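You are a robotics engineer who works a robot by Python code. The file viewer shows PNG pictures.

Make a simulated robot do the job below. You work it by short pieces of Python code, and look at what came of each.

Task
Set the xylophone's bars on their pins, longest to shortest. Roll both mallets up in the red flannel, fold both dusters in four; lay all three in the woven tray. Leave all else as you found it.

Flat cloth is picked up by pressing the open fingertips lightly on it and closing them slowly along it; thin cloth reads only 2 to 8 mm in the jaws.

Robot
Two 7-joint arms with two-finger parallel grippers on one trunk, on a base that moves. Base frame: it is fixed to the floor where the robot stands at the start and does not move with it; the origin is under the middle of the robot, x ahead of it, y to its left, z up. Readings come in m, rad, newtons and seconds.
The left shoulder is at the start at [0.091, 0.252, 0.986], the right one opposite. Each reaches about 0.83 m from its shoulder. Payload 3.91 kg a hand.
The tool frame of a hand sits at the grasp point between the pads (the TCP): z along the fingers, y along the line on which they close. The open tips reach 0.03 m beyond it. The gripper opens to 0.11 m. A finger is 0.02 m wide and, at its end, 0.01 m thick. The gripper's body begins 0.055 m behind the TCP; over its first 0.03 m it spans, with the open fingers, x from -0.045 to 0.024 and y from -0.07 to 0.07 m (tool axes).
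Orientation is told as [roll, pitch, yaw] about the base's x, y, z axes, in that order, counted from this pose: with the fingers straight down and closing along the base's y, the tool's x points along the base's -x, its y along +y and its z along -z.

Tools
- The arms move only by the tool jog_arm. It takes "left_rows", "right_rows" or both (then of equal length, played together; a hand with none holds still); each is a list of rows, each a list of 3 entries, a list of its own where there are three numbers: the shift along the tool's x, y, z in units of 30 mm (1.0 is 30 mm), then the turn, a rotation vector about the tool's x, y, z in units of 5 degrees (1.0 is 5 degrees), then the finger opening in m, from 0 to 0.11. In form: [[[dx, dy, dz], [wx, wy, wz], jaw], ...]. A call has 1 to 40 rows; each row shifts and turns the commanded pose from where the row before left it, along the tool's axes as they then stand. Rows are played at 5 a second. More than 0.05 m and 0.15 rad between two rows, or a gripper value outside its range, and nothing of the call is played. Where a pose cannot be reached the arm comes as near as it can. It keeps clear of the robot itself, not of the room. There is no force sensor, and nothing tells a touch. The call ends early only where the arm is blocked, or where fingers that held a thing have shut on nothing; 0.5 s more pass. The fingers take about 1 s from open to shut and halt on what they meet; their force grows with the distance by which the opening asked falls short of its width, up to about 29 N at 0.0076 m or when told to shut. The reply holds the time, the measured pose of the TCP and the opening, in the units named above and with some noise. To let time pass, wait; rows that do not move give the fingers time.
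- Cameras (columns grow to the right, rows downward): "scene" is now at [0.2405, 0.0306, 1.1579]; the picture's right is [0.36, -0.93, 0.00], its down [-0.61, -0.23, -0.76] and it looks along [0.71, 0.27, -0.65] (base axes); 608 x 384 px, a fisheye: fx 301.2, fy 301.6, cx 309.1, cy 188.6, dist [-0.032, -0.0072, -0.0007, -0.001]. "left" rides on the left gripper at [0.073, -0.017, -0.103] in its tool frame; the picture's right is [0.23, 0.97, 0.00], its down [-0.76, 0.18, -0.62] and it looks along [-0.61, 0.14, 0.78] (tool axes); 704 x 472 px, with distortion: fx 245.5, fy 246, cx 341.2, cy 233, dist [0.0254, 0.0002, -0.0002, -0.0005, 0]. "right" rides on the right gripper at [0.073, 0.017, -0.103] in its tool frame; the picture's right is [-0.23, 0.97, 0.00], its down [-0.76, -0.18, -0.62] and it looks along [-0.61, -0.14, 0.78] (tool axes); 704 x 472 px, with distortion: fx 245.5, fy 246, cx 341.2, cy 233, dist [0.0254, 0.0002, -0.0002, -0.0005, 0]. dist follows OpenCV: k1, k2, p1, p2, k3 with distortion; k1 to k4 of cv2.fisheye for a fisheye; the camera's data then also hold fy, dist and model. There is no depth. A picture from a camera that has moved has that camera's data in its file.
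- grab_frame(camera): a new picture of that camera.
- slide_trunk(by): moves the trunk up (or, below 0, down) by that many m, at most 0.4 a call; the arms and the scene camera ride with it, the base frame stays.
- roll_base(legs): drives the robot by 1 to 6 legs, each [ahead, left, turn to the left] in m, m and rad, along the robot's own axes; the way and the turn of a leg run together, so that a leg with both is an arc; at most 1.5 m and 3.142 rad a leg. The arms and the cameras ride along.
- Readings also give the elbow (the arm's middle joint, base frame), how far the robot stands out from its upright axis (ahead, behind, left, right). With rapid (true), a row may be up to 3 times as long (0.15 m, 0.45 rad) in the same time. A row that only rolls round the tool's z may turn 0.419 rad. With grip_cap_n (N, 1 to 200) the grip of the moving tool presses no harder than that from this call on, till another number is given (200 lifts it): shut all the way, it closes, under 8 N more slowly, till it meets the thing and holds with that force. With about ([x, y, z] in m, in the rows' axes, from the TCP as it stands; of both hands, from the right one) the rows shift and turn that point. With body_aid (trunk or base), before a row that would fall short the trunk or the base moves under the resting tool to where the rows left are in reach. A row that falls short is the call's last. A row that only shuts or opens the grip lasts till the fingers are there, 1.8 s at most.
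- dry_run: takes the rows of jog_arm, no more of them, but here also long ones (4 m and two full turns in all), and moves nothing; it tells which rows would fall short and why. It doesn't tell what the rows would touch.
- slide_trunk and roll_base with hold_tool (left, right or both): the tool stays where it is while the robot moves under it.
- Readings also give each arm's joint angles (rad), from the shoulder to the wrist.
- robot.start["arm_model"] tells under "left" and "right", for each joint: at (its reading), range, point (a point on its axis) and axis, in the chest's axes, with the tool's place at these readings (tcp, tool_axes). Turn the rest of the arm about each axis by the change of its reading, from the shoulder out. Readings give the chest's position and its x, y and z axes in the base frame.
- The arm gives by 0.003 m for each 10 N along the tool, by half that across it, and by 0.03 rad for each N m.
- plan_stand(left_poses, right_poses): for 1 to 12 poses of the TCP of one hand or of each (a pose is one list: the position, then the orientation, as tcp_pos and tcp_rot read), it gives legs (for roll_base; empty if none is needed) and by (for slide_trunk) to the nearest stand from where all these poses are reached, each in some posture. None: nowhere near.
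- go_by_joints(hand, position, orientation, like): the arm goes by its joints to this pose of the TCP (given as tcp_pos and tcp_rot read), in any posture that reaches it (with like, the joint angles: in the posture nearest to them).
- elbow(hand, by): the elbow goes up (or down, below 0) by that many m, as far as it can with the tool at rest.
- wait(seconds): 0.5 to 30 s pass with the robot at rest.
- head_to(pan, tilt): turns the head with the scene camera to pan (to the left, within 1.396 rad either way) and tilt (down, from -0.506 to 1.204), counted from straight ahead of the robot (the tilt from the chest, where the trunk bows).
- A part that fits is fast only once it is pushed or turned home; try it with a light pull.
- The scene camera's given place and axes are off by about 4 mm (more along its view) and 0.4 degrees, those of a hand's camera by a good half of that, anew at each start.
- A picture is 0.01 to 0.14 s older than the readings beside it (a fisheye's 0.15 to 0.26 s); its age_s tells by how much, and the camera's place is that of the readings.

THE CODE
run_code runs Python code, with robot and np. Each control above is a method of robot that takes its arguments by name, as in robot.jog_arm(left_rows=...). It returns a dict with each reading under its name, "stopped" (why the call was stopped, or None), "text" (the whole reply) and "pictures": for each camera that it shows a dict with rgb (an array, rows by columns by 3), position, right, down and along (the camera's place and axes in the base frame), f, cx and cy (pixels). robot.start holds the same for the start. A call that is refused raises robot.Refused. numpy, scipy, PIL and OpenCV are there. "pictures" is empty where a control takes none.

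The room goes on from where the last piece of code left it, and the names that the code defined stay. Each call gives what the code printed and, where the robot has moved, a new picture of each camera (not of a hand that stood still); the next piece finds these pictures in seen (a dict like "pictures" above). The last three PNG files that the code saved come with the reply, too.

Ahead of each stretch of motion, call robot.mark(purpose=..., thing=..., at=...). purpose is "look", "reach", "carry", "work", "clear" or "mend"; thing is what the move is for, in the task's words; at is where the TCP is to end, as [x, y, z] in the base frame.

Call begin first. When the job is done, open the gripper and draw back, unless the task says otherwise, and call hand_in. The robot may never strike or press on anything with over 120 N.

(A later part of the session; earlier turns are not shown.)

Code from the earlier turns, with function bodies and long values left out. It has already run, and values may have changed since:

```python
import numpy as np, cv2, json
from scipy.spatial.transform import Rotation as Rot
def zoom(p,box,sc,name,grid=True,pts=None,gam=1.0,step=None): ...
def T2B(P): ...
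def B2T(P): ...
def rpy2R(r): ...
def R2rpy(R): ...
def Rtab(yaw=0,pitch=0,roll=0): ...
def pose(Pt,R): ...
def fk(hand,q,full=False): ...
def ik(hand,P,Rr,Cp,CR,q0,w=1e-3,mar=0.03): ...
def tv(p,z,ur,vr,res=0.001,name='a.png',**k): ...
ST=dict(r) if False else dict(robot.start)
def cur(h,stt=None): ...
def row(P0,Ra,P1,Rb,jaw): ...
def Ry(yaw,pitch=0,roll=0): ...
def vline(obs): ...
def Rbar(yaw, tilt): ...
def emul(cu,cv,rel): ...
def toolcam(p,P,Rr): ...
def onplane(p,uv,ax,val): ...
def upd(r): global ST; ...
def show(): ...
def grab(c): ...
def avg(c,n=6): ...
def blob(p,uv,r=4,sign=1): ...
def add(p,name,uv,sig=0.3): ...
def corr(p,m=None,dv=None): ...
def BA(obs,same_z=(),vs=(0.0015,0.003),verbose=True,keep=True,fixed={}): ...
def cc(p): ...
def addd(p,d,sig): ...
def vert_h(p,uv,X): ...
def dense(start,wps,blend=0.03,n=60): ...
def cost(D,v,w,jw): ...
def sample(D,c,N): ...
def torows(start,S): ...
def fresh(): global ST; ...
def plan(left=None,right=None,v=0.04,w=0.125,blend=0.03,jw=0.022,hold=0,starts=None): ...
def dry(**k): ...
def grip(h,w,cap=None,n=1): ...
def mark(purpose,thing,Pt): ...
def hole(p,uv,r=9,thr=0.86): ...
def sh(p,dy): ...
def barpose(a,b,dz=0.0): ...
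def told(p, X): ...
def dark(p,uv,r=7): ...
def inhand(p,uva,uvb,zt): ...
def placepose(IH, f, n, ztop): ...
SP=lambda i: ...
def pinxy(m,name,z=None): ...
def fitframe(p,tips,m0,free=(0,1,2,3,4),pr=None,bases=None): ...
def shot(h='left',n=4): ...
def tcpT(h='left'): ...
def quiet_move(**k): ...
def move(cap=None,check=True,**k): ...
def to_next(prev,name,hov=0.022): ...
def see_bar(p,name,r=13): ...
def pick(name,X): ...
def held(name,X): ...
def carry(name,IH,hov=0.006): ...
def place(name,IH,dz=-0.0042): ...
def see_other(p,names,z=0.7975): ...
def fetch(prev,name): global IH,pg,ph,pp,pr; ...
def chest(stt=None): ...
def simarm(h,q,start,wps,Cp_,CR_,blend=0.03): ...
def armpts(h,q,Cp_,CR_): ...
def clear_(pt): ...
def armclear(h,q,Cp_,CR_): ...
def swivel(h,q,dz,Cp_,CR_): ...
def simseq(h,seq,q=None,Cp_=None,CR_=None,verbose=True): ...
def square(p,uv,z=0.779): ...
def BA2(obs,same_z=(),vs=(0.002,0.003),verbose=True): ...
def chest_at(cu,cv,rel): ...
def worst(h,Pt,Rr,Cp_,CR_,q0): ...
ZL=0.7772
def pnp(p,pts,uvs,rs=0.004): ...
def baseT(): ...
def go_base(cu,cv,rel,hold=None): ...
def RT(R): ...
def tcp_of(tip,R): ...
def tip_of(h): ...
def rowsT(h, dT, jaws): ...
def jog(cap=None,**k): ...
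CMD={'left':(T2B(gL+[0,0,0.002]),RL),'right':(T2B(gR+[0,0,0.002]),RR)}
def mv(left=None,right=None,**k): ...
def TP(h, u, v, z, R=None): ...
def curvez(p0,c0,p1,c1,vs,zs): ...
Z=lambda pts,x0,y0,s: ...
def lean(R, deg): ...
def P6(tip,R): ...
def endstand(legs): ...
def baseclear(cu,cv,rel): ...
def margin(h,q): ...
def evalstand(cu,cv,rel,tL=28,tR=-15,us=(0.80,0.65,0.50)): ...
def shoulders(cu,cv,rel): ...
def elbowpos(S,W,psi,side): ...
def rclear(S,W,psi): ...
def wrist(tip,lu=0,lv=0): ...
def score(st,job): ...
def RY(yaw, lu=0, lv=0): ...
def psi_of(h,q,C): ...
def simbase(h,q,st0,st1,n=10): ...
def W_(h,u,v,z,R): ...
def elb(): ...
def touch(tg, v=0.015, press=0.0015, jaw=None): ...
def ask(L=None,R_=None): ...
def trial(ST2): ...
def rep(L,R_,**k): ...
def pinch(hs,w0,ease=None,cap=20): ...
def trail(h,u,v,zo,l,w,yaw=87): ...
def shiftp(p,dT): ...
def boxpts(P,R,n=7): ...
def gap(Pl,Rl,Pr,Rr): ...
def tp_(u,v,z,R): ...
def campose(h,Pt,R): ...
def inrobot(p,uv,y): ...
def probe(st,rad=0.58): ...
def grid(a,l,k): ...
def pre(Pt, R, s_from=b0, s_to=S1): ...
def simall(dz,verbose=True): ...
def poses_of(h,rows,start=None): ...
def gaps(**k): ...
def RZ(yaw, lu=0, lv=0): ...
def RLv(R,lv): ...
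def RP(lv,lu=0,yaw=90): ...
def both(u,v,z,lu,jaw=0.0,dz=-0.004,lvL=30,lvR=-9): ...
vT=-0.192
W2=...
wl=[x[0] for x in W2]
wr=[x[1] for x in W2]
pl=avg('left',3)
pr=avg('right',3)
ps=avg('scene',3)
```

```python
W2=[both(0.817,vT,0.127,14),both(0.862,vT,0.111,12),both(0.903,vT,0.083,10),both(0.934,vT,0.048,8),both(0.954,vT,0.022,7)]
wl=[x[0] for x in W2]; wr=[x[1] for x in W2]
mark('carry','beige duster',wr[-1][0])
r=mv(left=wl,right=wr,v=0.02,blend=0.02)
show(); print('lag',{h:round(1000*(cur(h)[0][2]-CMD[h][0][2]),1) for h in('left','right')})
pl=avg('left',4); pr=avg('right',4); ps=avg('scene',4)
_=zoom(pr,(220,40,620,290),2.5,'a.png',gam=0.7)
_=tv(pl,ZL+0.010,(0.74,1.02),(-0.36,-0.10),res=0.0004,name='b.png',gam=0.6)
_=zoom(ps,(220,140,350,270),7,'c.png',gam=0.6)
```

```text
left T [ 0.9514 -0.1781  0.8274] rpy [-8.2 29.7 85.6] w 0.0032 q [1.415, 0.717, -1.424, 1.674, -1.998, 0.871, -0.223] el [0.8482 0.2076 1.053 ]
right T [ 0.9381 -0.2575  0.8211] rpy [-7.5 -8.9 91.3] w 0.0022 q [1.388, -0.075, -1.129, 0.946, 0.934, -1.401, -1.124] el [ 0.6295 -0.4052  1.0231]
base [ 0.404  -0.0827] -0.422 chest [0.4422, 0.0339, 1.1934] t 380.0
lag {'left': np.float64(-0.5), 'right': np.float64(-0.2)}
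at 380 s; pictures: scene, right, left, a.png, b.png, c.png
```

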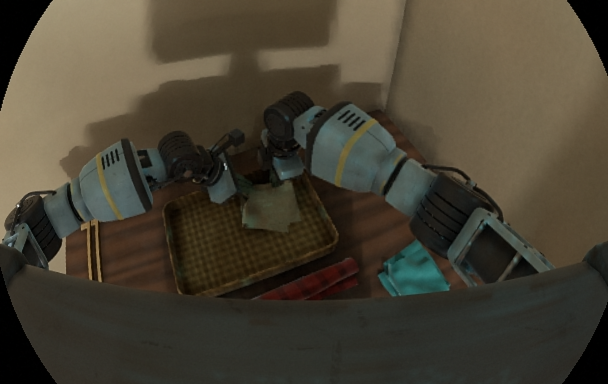

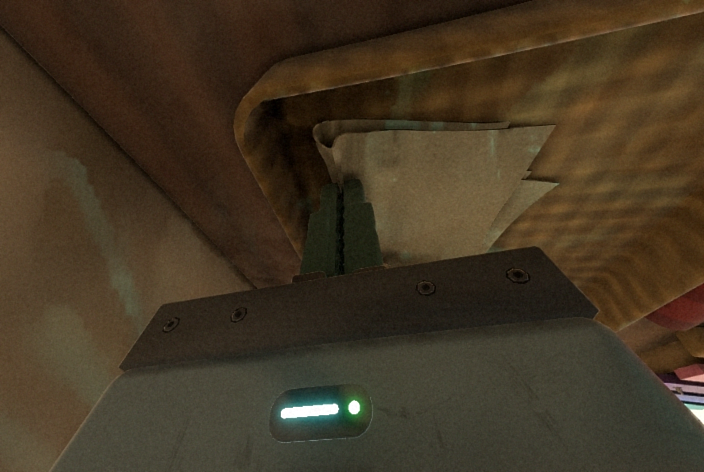

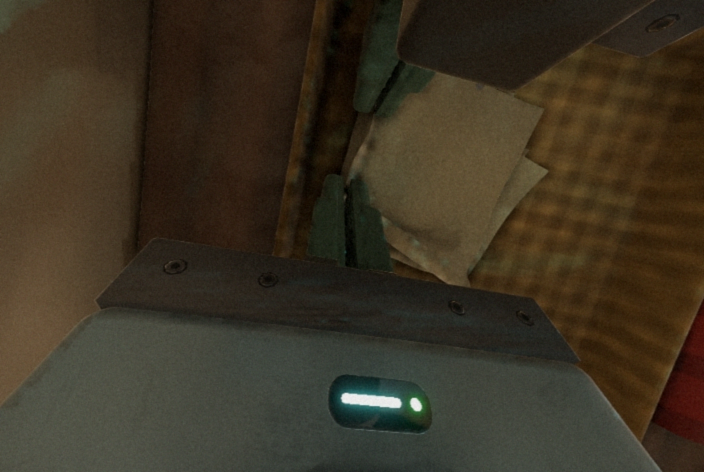

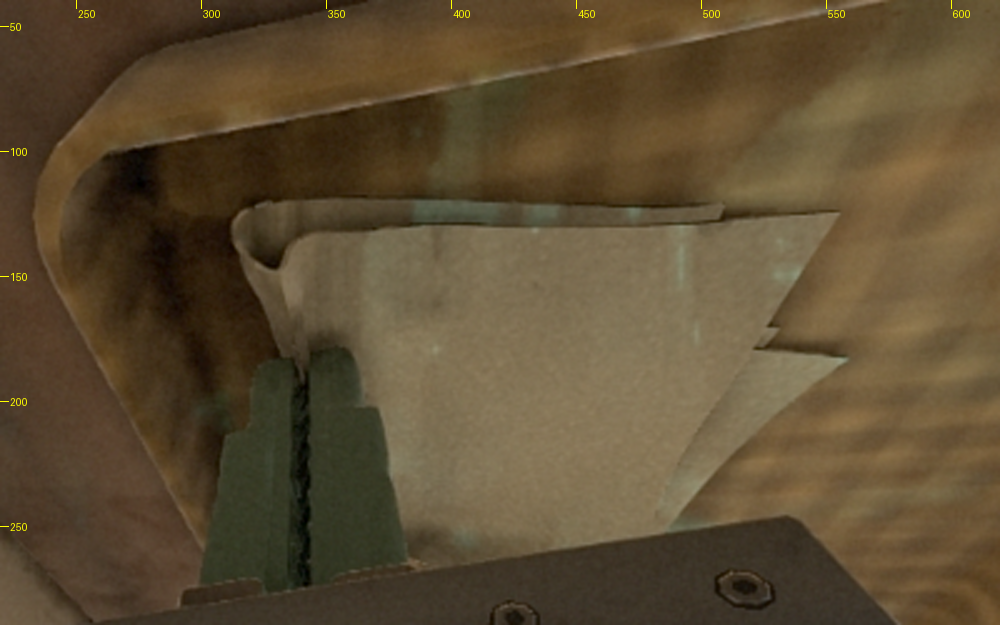

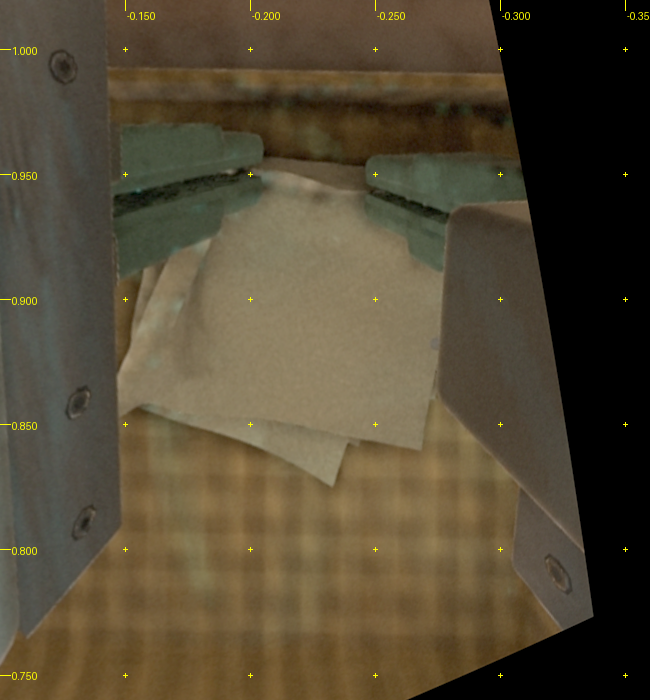

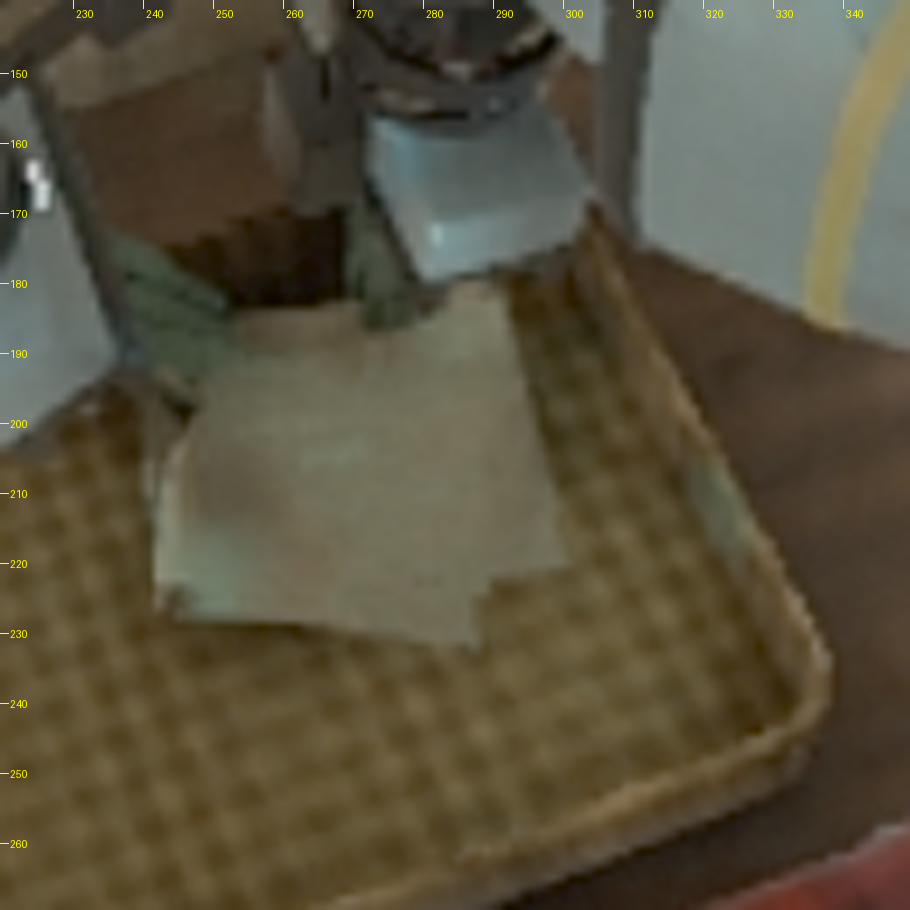

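```python
W2=[both(0.948,vT,0.022,7,jaw=0.018),both(0.949,vT,0.045,7,jaw=0.018),both(0.935,vT+0.005,0.085,8,jaw=0.03)]
wl=[x[0] for x in W2]; wr=[x[1] for x in W2]
mark('clear','beige duster',wr[-1][0])
r=mv(left=wl,right=wr,v=0.025,jw=0.010,blend=0.004)
show()
pl=avg('left',4); pr=avg('right',4); ps=avg('scene',4)
_=zoom(pr,(220,20,620,290),2.5,'a.png',gam=0.7)
_=tv(pl,ZL+0.010,(0.74,1.02),(-0.36,-0.10),res=0.0004,name='b.png',gam=0.6)
_=zoom(ps,(220,140,350,270),7,'c.png',gam=0.6)
```

```text
left T [ 0.9314 -0.1718  0.8905] rpy [-8.9 29.8 85.8] w 0.0285 q [1.499, 0.789, -1.405, 1.862, -1.997, 0.977, -0.096] el [0.8528 0.2259 1.081 ]
right T [ 0.919  -0.2534  0.8839] rpy [-7.9 -8.7 91.2] w 0.0288 q [1.415, -0.002, -1.096, 1.203, 0.951, -1.562, -0.991] el [ 0.6266 -0.4315  1.031 ]
base [ 0.404  -0.0827] -0.422 chest [0.442, 0.034, 1.1937] t 381.9
at 382 s; pictures: scene, right, left, a.png, b.png, c.png
```

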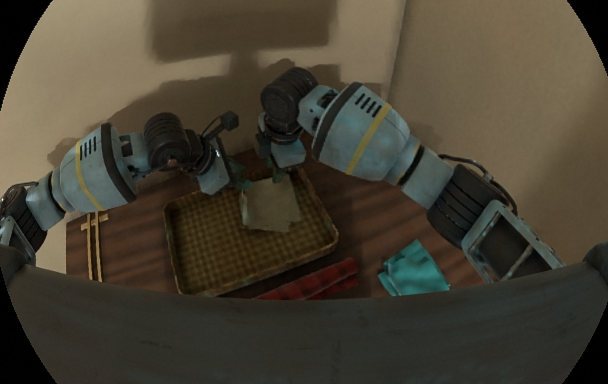

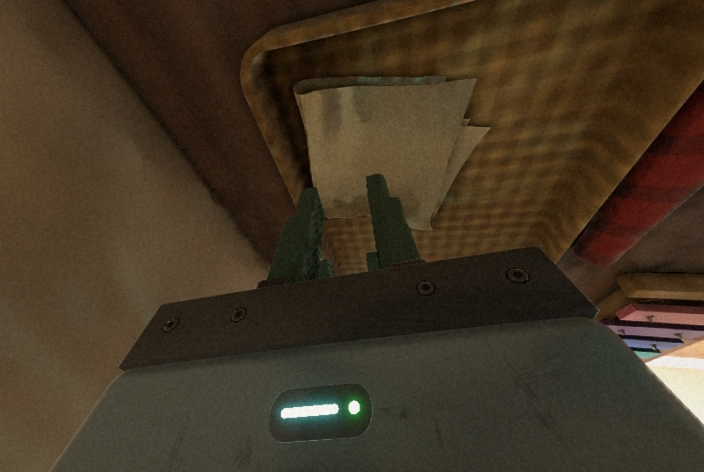

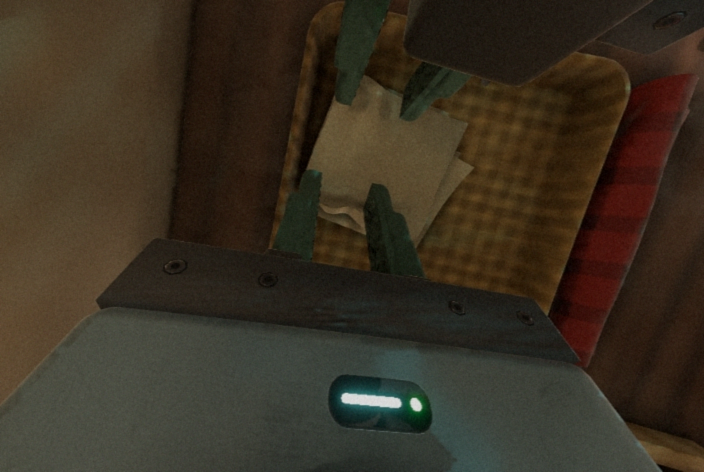

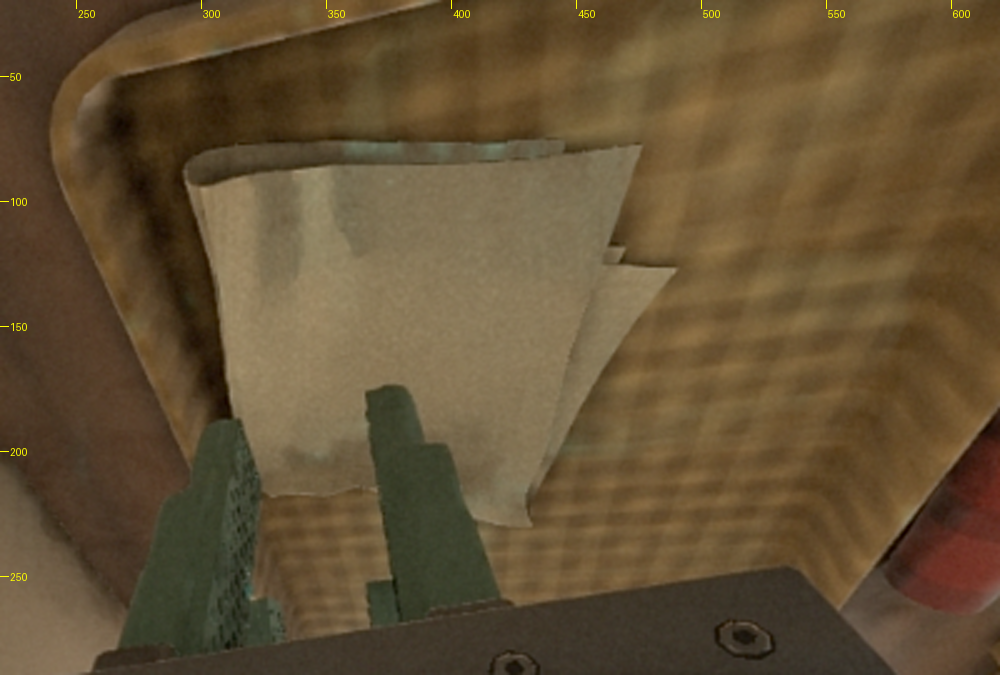

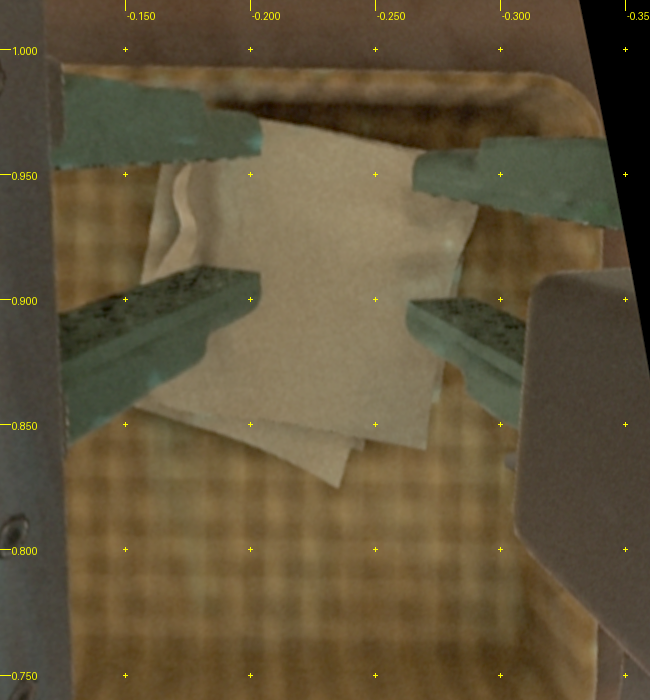

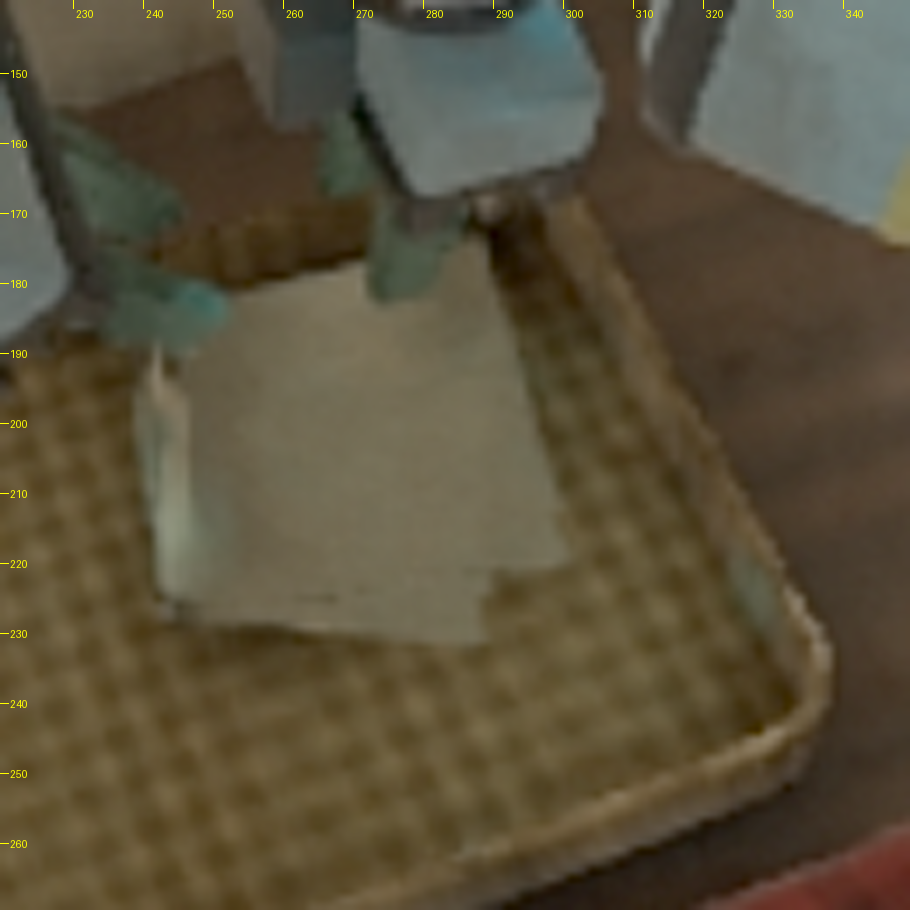

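```python
b0=baseT(); S3=(0.245,0.045,-0.68); S4=(0.335,-0.02,-0.25)
C3=chest_at(*S3); C4=chest_at(*S4)
def ridecl(ql,qr,sa,sb):
    out=[]
    for s in np.linspace(0,1,6):
        st=np.array(sa)*(1-s)+np.array(sb)*s; C=chest_at(*st); out.append((round(float(baseclear(*st)),3),round(float(armclear('left',ql,*C)),3),round(float(armclear('right',qr,*C)),3)))
    print('ride base/L/R',out)
    for h,q in(('left',ql),('right',qr)):
        C=chest_at(*sb); P,R=fk(h,q); print(h,'rides to',B2T(C[0]+C[1]@P).round(3))
ql=np.array(ST['left_joint angles']); qr=np.array(ST['right_joint angles'])
ridecl(ql,qr,b0,S3)
def pair(u,v,z,lu,yaw=90,sp=0.066,lvL=30,lvR=-6,dz=-0.004):
    a=RP(lvL,lu,yaw); b=RP(lvR,lu,yaw); e=Rot.from_euler('z',np.radians(yaw-90)).apply([-0.004,-sp,0])
    return (TP('left',u,v,z,a),a),(TP('right',u+e[0],v+e[1],z+dz,b),b)
Q=[pair(0.567,-0.388,0.05,2),pair(0.567,-0.388,0.006,2),pair(0.60,-0.385,0.10,6),pair(0.62,-0.36,0.18,12)]
ql=simseq('left',[x[0] for x in Q],ql,*C3); qr=simseq('right',[x[1] for x in Q],qr,*C3); print('psi',psi_of('right',qr,C3))
ridecl(ql,qr,S3,S4)
Q=[pair(0.96,-0.03,0.18,18),pair(0.965,-0.03,0.125,18),pair(0.87,-0.03,0.02,3)]
ql=simseq('left',[x[0] for x in Q],ql,*C4); qr=simseq('right',[x[1] for x in Q],qr,*C4)
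print('roll')
ql=simseq('left',[W_('left',0.70,-0.114,0.08,RP(15)),W_('left',0.70,-0.114,0.003,RP(15)),W_('left',0.70,-0.10,0.10,RP(15)),W_('left',0.80,-0.07,0.012,RP(15))],ql,*C4)
qr=simseq('right',[W_('right',0.692,-0.289,0.08,RP(-9)),W_('right',0.692,-0.289,0.004,RP(-9)),W_('right',0.692,-0.275,0.10,RP(-9)),W_('right',0.792,-0.245,0.012,RP(-9))],qr,*C4)
```

```text
ride base/L/R [(0.092, 0.127, 0.143), (0.078, 0.159, 0.152), (0.072, 0.192, 0.155), (0.067, 0.224, 0.151), (0.06, 0.248, 0.143), (0.061, 0.269, 0.136)]
left rides to [ 0.732 -0.174  0.89 ]
right rides to [ 0.698 -0.249  0.884]
l [ 0.566 -0.373  0.856] q [ 1.45  0.05 -1.44  1.4  -2.33  1.12  0.48] el [0.66 0.01 1.03] clear 0.269 err 0.000
l [ 0.566 -0.373  0.812] q [ 1.39  0.03 -1.48  1.31 -2.37  1.03  0.46] el [0.65 0.01 1.02] clear 0.307 err 0.000
l [ 0.597 -0.37   0.906] q [ 1.55  0.09 -1.41  1.46 -2.3   1.2   0.45] el [0.68 0.02 1.06] clear 0.307 err 0.000
l [ 0.615 -0.345  0.986] q [ 1.67  0.17 -1.37  1.64 -2.26  1.37  0.48] el [0.71 0.03 1.1 ] clear 0.318 err 0.000
r [ 0.562 -0.457  0.85 ] q [ 1.37  0.48 -1.05  1.32  1.13 -1.61 -1.57] el [ 0.25 -0.45  1.03] clear 0.015 err 0.000
r [ 0.562 -0.457  0.806] q [ 1.32  0.45 -1.07  1.24  1.09 -1.52 -1.61] el [ 0.25 -0.44  1.02] clear 0.015 err 0.000
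r [ 0.593 -0.454  0.9  ] q [ 1.44  0.44 -1.01  1.31  1.15 -1.63 -1.55] el [ 0.27 -0.45  1.05] clear 0.016 err 0.000
r [ 0.61  -0.429  0.979] q [ 1.52  0.44 -0.95  1.44  1.19 -1.69 -1.44] el [ 0.28 -0.46  1.07] clear 0.012 err 0.000
psi 57.55528168613558
ride base/L/R [(0.061, 0.318, 0.012), (0.06, 0.3, 0.012), (0.06, 0.286, 0.049), (0.059, 0.275, 0.091), (0.056, 0.267, 0.115), (0.055, 0.263, 0.12)]
left rides to [ 0.834 -0.221  0.985]
right rides to [ 0.864 -0.299  0.979]
l [ 0.952 -0.015  0.985] q [ 1.64  0.74 -1.28  1.66 -1.82  1.07 -0.52] el [0.74 0.34 1.12] clear 0.134 err 0.000
l [ 0.957 -0.015  0.93 ] q [ 1.56  0.72 -1.31  1.6  -1.86  0.97 -0.56] el [0.74 0.34 1.09] clear 0.129 err 0.000
l [ 0.869 -0.015  0.826] q [ 1.38  0.73 -1.38  1.66 -1.81  0.92 -0.49] el [0.72 0.35 1.05] clear 0.129 err 0.000
r [ 0.947 -0.099  0.978] q [ 1.63 -0.11 -1.06  1.    0.87 -1.51 -0.9 ] el [ 0.64 -0.29  1.1 ] clear 0.120 err 0.000
r [ 0.952 -0.099  0.923] q [ 1.56 -0.13 -1.1   0.91  0.84 -1.4  -0.93] el [ 0.64 -0.29  1.08] clear 0.142 err 0.000
r [ 0.864 -0.099  0.82 ] q [ 1.36 -0.06 -1.15  1.04  0.89 -1.51 -0.87] el [ 0.61 -0.3   1.02] clear 0.142 err 0.000
roll
l [ 0.7   -0.106  0.889] q [ 1.51  0.43 -1.48  2.04 -2.03  1.41  0.26] el [0.75 0.25 1.06] clear 0.175 err 0.000
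l [ 0.7   -0.106  0.812] q [ 1.39  0.42 -1.57  1.92 -2.17  1.28  0.2 ] el [0.73 0.25 1.02] clear 0.277 err 0.000
l [ 0.7   -0.092  0.909] q [ 1.53  0.47 -1.45  2.1  -1.99  1.44  0.26] el [0.75 0.26 1.07] clear 0.274 err 0.000
l [ 0.8   -0.062  0.821] q [ 1.45  0.54 -1.48  1.75 -1.99  1.22 -0.12] el [0.74 0.29 1.05] clear 0.235 err 0.000
r [ 0.692 -0.294  0.883] q [ 1.13  0.71 -0.93  2.02  1.16 -1.73 -0.76] el [ 0.46 -0.52  1.  ] clear 0.067 err 0.000
r [ 0.692 -0.294  0.807] q [ 1.03  0.69 -1.    1.9   1.03 -1.57 -0.84] el [ 0.45 -0.51  0.98] clear 0.067 err 0.000
r [ 0.692 -0.28   0.903] q [ 1.17  0.67 -0.93  2.04  1.18 -1.78 -0.7 ] el [ 0.47 -0.51  1.01] clear 0.073 err 0.000
r [ 0.792 -0.25   0.815] q [ 1.21  0.41 -1.04  1.51  1.02 -1.59 -0.93] el [ 0.53 -0.44  0.99] clear 0.073 err 0.000
at 382 s; pictures: none, as the robot has not moved
```

```python
S3=(0.225,0.07,-0.70); C3=chest_at(*S3)
ql=np.array(ST['left_joint angles']); qr=np.array(ST['right_joint angles'])
ridecl(ql,qr,baseT(),S3)
Q=[pair(0.567,-0.388,0.05,2),pair(0.567,-0.388,0.006,2),pair(0.60,-0.385,0.10,6),pair(0.62,-0.36,0.18,12)]
ql=simseq('left',[x[0] for x in Q],ql,*C3,verbose=False); qr=simseq('right',[x[1] for x in Q],qr,*C3)
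ridecl(ql,qr,S3,S4)
```

```text
ride base/L/R [(0.092, 0.127, 0.143), (0.076, 0.163, 0.155), (0.07, 0.2, 0.158), (0.058, 0.235, 0.156), (0.054, 0.261, 0.147), (0.061, 0.286, 0.15)]
left rides to [ 0.707 -0.159  0.89 ]
right rides to [ 0.672 -0.233  0.884]
r [ 0.562 -0.457  0.85 ] q [ 1.43  0.38 -1.06  1.1   1.12 -1.58 -1.69] el [ 0.25 -0.42  1.04] clear 0.044 err 0.000
r [ 0.562 -0.457  0.806] q [ 1.39  0.35 -1.08  1.    1.1  -1.49 -1.74] el [ 0.26 -0.4   1.03] clear 0.044 err 0.000
r [ 0.593 -0.454  0.9  ] q [ 1.51  0.34 -1.02  1.08  1.14 -1.6  -1.68] el [ 0.27 -0.41  1.07] clear 0.048 err 0.000
r [ 0.61  -0.429  0.979] q [ 1.58  0.36 -0.97  1.24  1.18 -1.66 -1.56] el [ 0.27 -0.42  1.09] clear 0.045 err 0.000
ride base/L/R [(0.061, 0.34, 0.045), (0.056, 0.317, 0.042), (0.052, 0.298, 0.073), (0.051, 0.282, 0.114), (0.052, 0.271, 0.139), (0.055, 0.241, 0.142)]
left rides to [ 0.866 -0.224  0.985]
right rides to [ 0.899 -0.302  0.979]
at 382 s; pictures: none, as the robot has not moved
```

```python
mark('reach','teal duster',[0.672,-0.233,0.884])
r=go_base(*S3); CMD['left']=None; CMD['right']=None
show(); elb()
pl=avg('left',4); pr=avg('right',4); ps=avg('scene',4)
_=tv(ps,0.777+0.006,(0.48,1.10),(-0.62,0.10),res=0.0008,name='a.png')
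```

```text
{'legs': [[-0.2335565517532268, 0.034153825375505785, -0.27799999999999997]]} ['stands out: [0.6, 0.28, 0.54, 0.32]']
left T [ 0.7132 -0.1648  0.8911] rpy [-9.4 29.5 69.4] w 0.0285 q [1.501, 0.785, -1.407, 1.862, -2.007, 0.984, -0.093] el [0.7476 0.2376 1.081 ]
right T [ 0.6791 -0.2384  0.8846] rpy [-7.9 -8.7 75.2] w 0.0288 q [1.417, -0.003, -1.096, 1.199, 0.951, -1.56, -0.991] el [ 0.3485 -0.3287  1.0311]
base [0.2314 0.0636] -0.7 chest [0.229, 0.1177, 1.1938] t 384.0
psi 52 clear 0.147
at 384 s; pictures: scene, right, left, a.png
```

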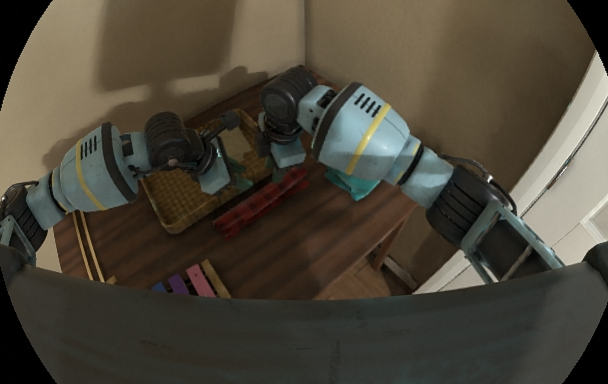

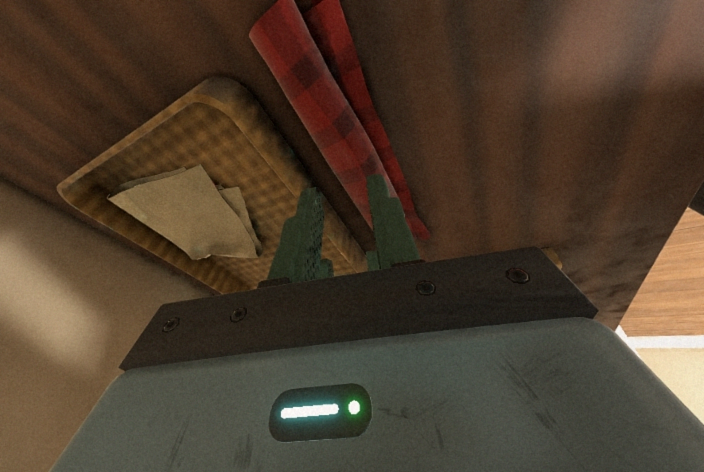

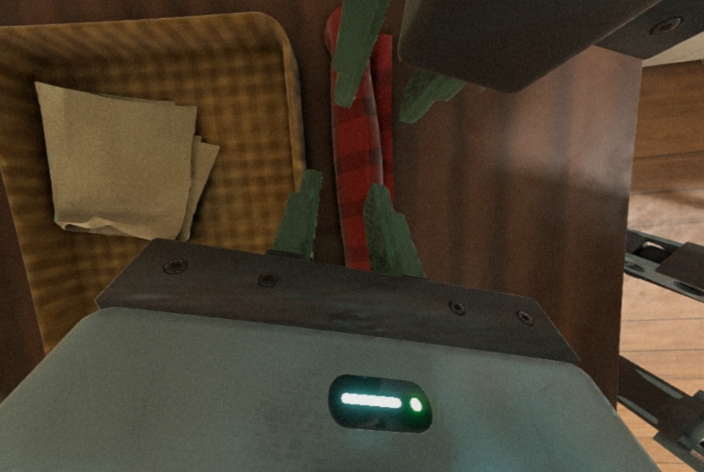

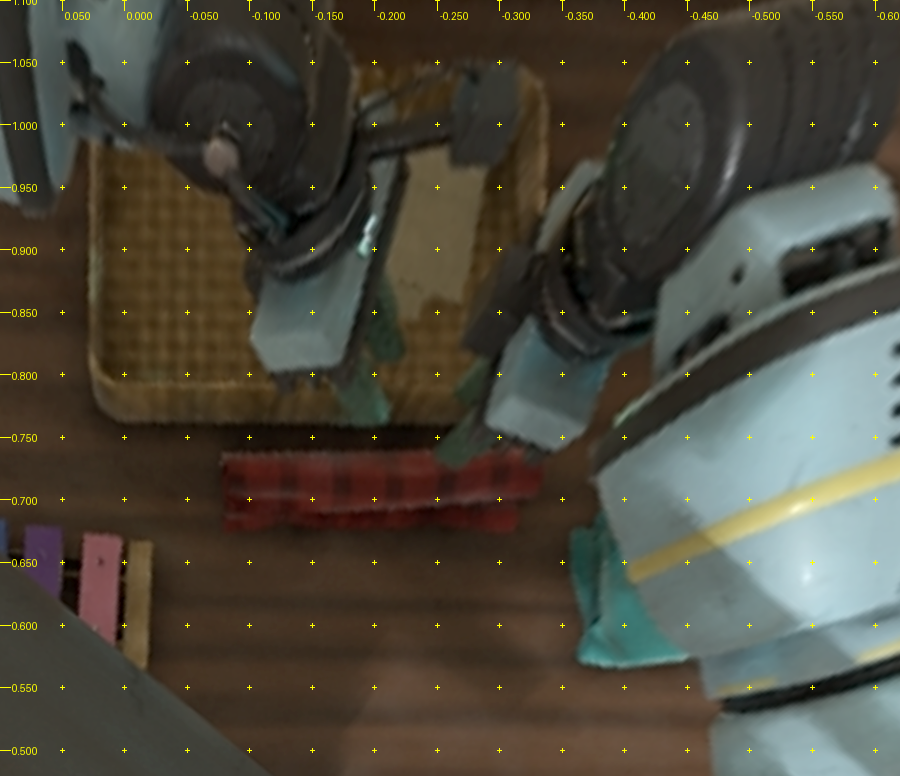

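```python
Q=[pair(0.60,-0.345,0.075,4,yaw=86,sp=0.068),pair(0.567,-0.388,0.04,2,sp=0.068)]
wl=[(x[0][0],x[0][1],0.035) for x in Q]; wr=[(x[1][0],x[1][1],0.035) for x in Q]
_=gaps(left=wl,right=wr,v=0.04); _=simseq('right',[x[1] for x in Q])
mark('reach','teal duster',wr[-1][0])
r=mv(left=wl,right=wr,v=0.04)
show(); elb()
pl=avg('left',5); pr=avg('right',5)
_=tv(pr,0.774+0.006,(0.50,0.72),(-0.54,-0.32),res=0.00025,name='a.png')
_=tv(pl,ZL+0.006,(0.50,0.72),(-0.54,-0.32),res=0.00025,name='b.png')
_=zoom(pr,(150,60,500,280),3,'c.png',gam=0.7)
```

```text
gaps [0.01, 0.01, 0.01, 0.01, 0.01, 0.01, 0.011, 0.011, 0.011]
r [ 0.589 -0.416  0.875] q [ 1.43  0.35 -1.05  1.23  1.1  -1.61 -1.48] el [ 0.27 -0.41  1.04] clear 0.054 err 0.000
r [ 0.562 -0.459  0.84 ] q [ 1.41  0.4  -1.06  1.12  1.12 -1.57 -1.68] el [ 0.25 -0.42  1.04] clear 0.039 err 0.000
left T [ 0.5658 -0.3733  0.8446] rpy [-2.5 29.8 88.8] w 0.0346 q [1.452, 0.024, -1.435, 1.278, -2.311, 1.068, 0.414] el [0.643  0.0177 1.034 ]
right T [ 0.5617 -0.4597  0.8395] rpy [-1.9 -6.3 90. ] w 0.0346 q [1.4, 0.389, -1.038, 1.115, 1.105, -1.578, -1.688] el [ 0.2526 -0.4183  1.0358]
base [0.2312 0.0638] -0.7 chest [0.2292, 0.1176, 1.1943] t 386.6
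psi 61 clear 0.040
at 387 s; pictures: scene, right, left, a.png, b.png, c.png
```

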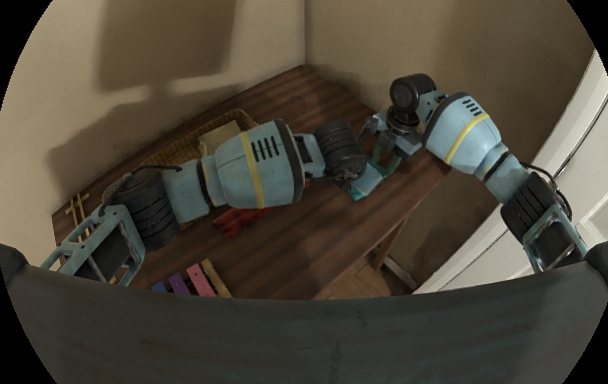

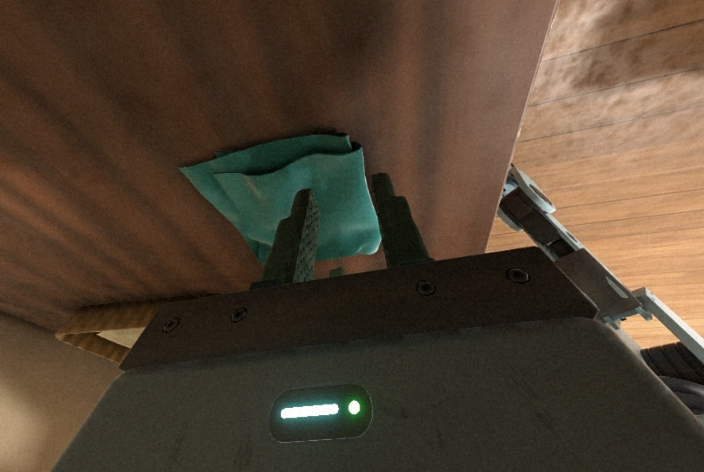

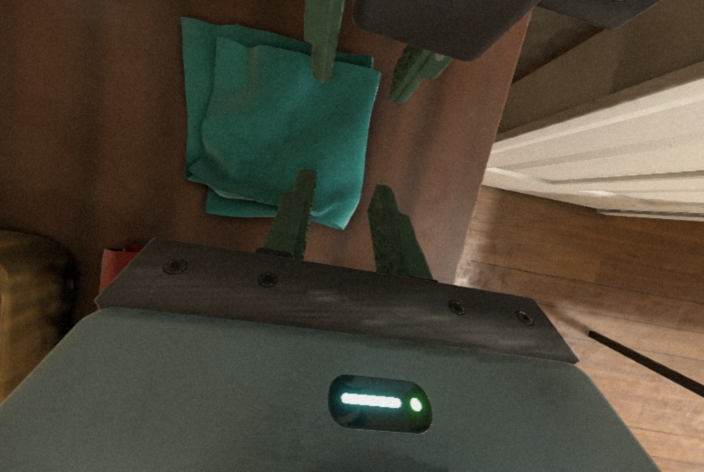

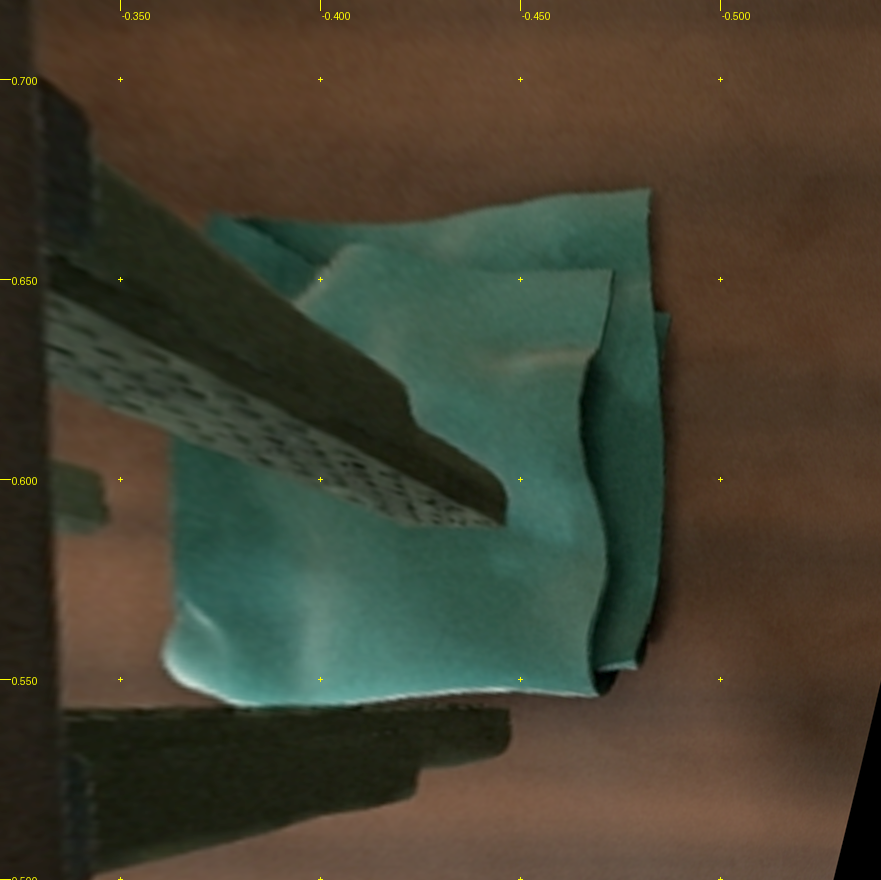

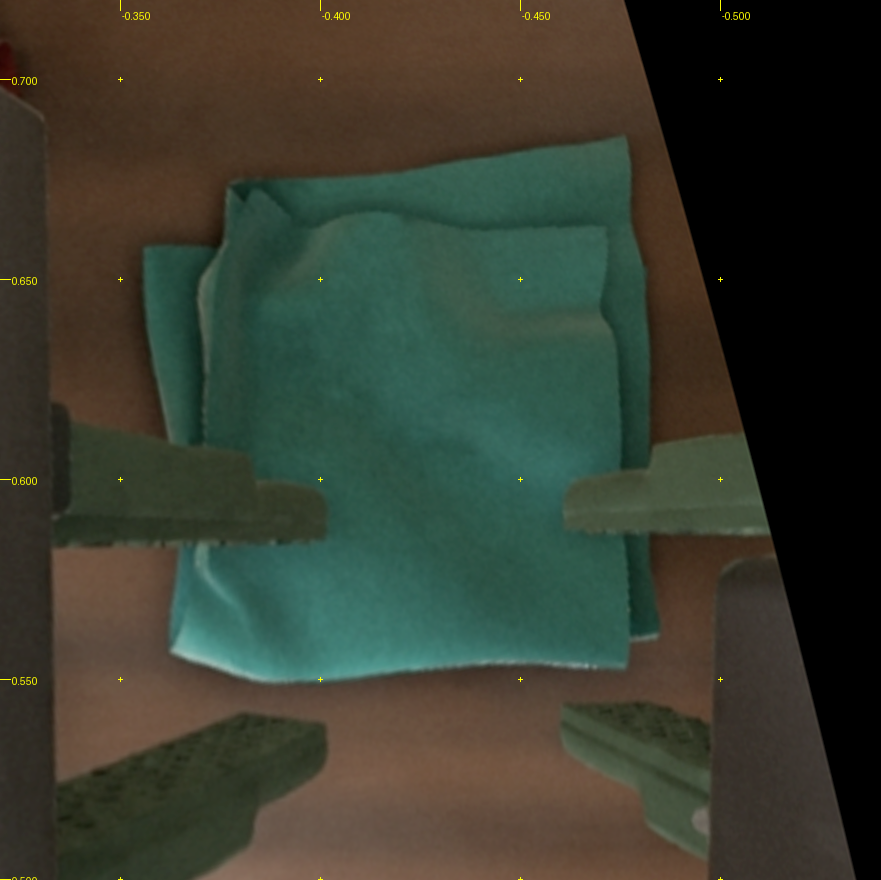

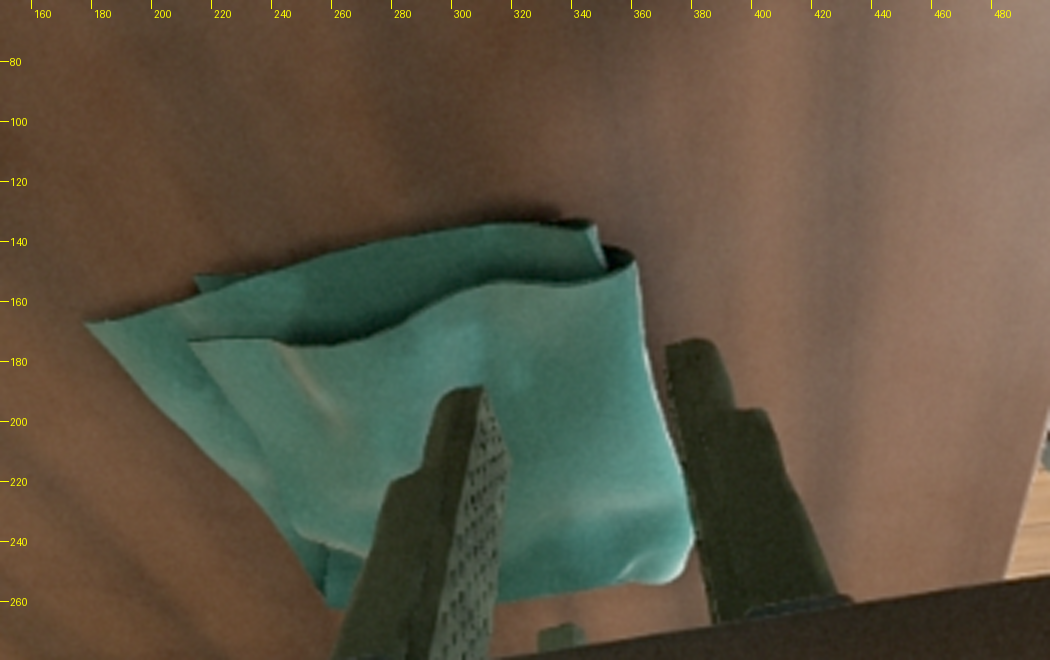

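```python
pL=(0.564,-0.391); pR=(0.5625,-0.453); RL2=RP(30,2); RR2=RP(-6,2)
wl=[(TP('left',*pL,0.028,RL2),RL2,0.038),(TP('left',*pL,0.013,RL2),RL2,0.038)]; wr=[(TP('right',*pR,0.024,RR2),RR2,0.038),(TP('right',*pR,0.009,RR2),RR2,0.038)]
_=gaps(left=wl,right=wr,v=0.025)
mark('reach','teal duster',TP('right',*pR,0,RR2))
r=mv(left=wl,right=wr,v=0.025)
print('free',{h:round(1000*(cur(h)[0][2]-CMD[h][0][2]),1) for h in('left','right')})
zL,zR=0.0045,-0.0003
lag=touch({'left':(*pL,zL,RL2),'right':(*pR,zR,RR2)})
show(); elb()
pl=avg('left',5); pr=avg('right',5)
_=tv(pl,ZL+0.003,(0.50,0.72),(-0.54,-0.32),res=0.00025,name='b.png')
_=zoom(pr,(240,90,440,260),5,'c.png',gam=0.7)
```

```text
gaps [0.009, 0.006, 0.006]
free {'left': np.float64(-1.2), 'right': np.float64(-0.4)}
lag {'left': np.float64(-0.6), 'right': np.float64(1.3)}
left T [ 0.5622 -0.3757  0.81  ] rpy [-2.6 29.9 88.7] w 0.0378 q [1.405, -0.007, -1.461, 1.192, -2.34, 0.995, 0.394] el [0.6294 0.0145 1.0201]
right T [ 0.5608 -0.4565  0.8047] rpy [-2.1 -6.2 90. ] w 0.0378 q [1.358, 0.365, -1.051, 1.056, 1.079, -1.51, -1.717] el [ 0.2542 -0.4093  1.023 ]
base [0.2312 0.0638] -0.7 chest [0.2287, 0.1178, 1.1945] t 388.6
psi 61 clear 0.048
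at 389 s; pictures: scene, right, left, b.png, c.png
```

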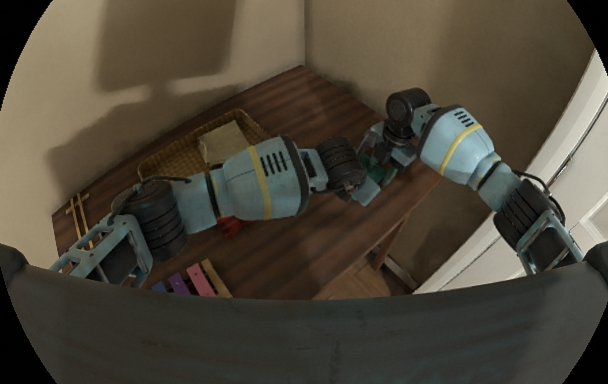

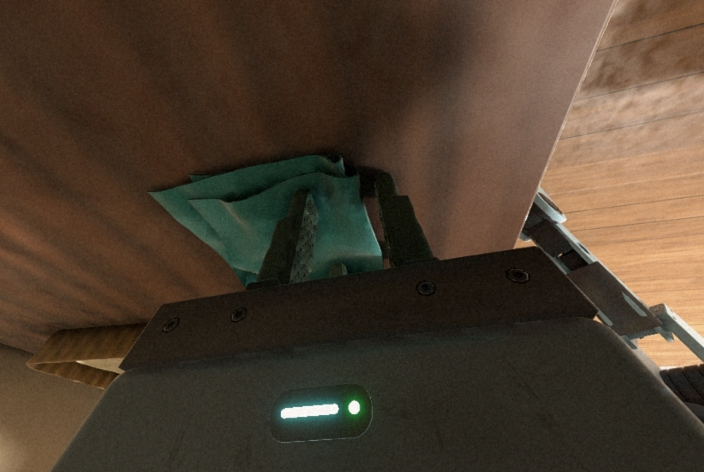

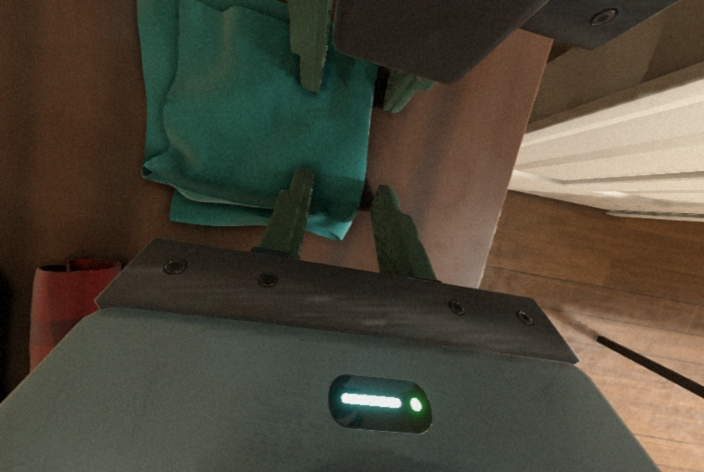

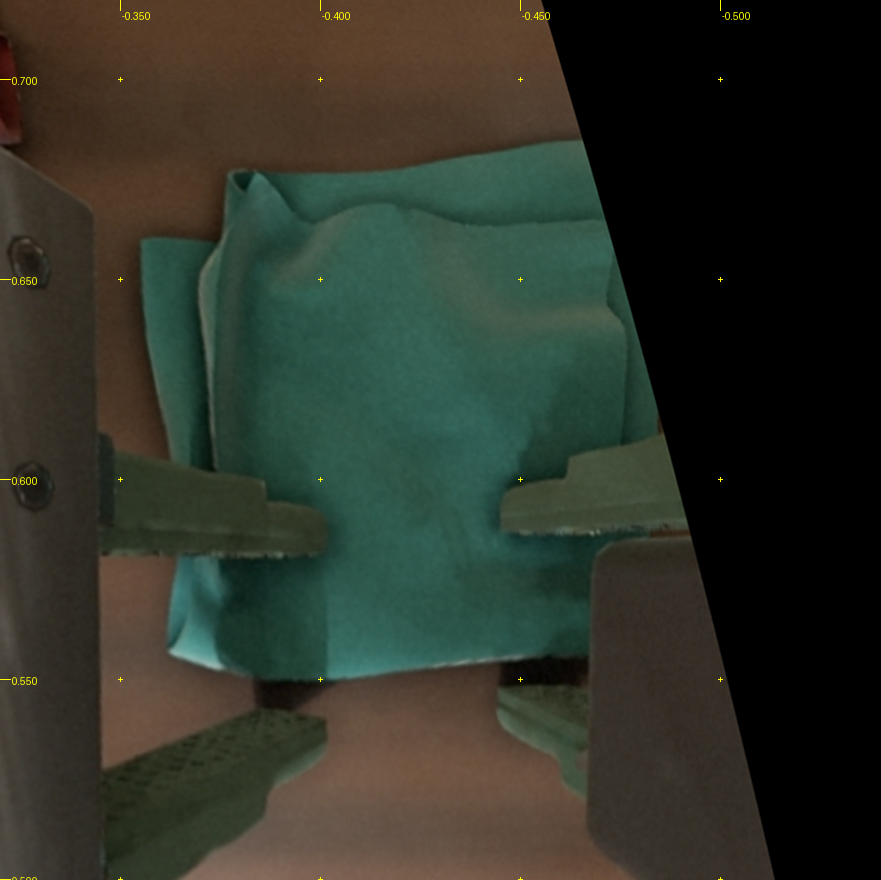

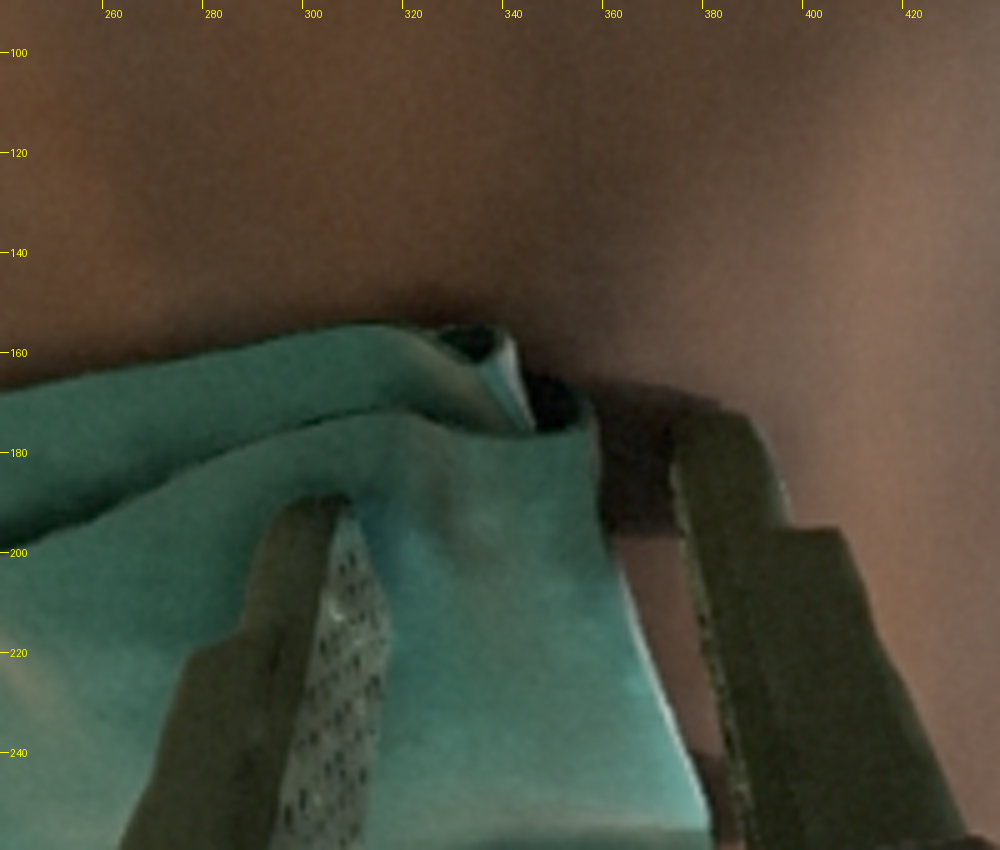

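```python
mark('work','teal duster',TP('right',*pR,zR,RR2))
w=pinch(['left','right'],0.038,ease={'left':-0.0016})
zL-=0.0016
show(); print('lag',{h:round(1000*(cur(h)[0][2]-CMD[h][0][2]),1) for h in('left','right')})
pl=avg('left',5); pr=avg('right',5)
_=tv(pl,ZL+0.003,(0.50,0.72),(-0.54,-0.32),res=0.00025,name='b.png')
_=zoom(pr,(150,90,440,280),4,'c.png',gam=0.7)
_=zoom(pr,(290,120,390,220),9,'a.png',gam=0.6)
```

```text
widths {'left': 0.0026, 'right': 0.0048}
left T [ 0.5619 -0.3762  0.8103] rpy [-2.4 30.1 88.5] w 0.0026 q [1.405, -0.007, -1.457, 1.187, -2.335, 0.99, 0.384] el [0.6283 0.0149 1.0201]
right T [ 0.5608 -0.4556  0.8062] rpy [-2.4 -6.  90.3] w 0.0048 q [1.356, 0.368, -1.051, 1.068, 1.075, -1.508, -1.716] el [ 0.2529 -0.4101  1.023 ]
base [0.2312 0.0638] -0.7 chest [0.228, 0.118, 1.1946] t 392.5
lag {'left': np.float64(1.3), 'right': np.float64(2.8)}
at 393 s; pictures: scene, right, left, b.png, c.png, a.png
```

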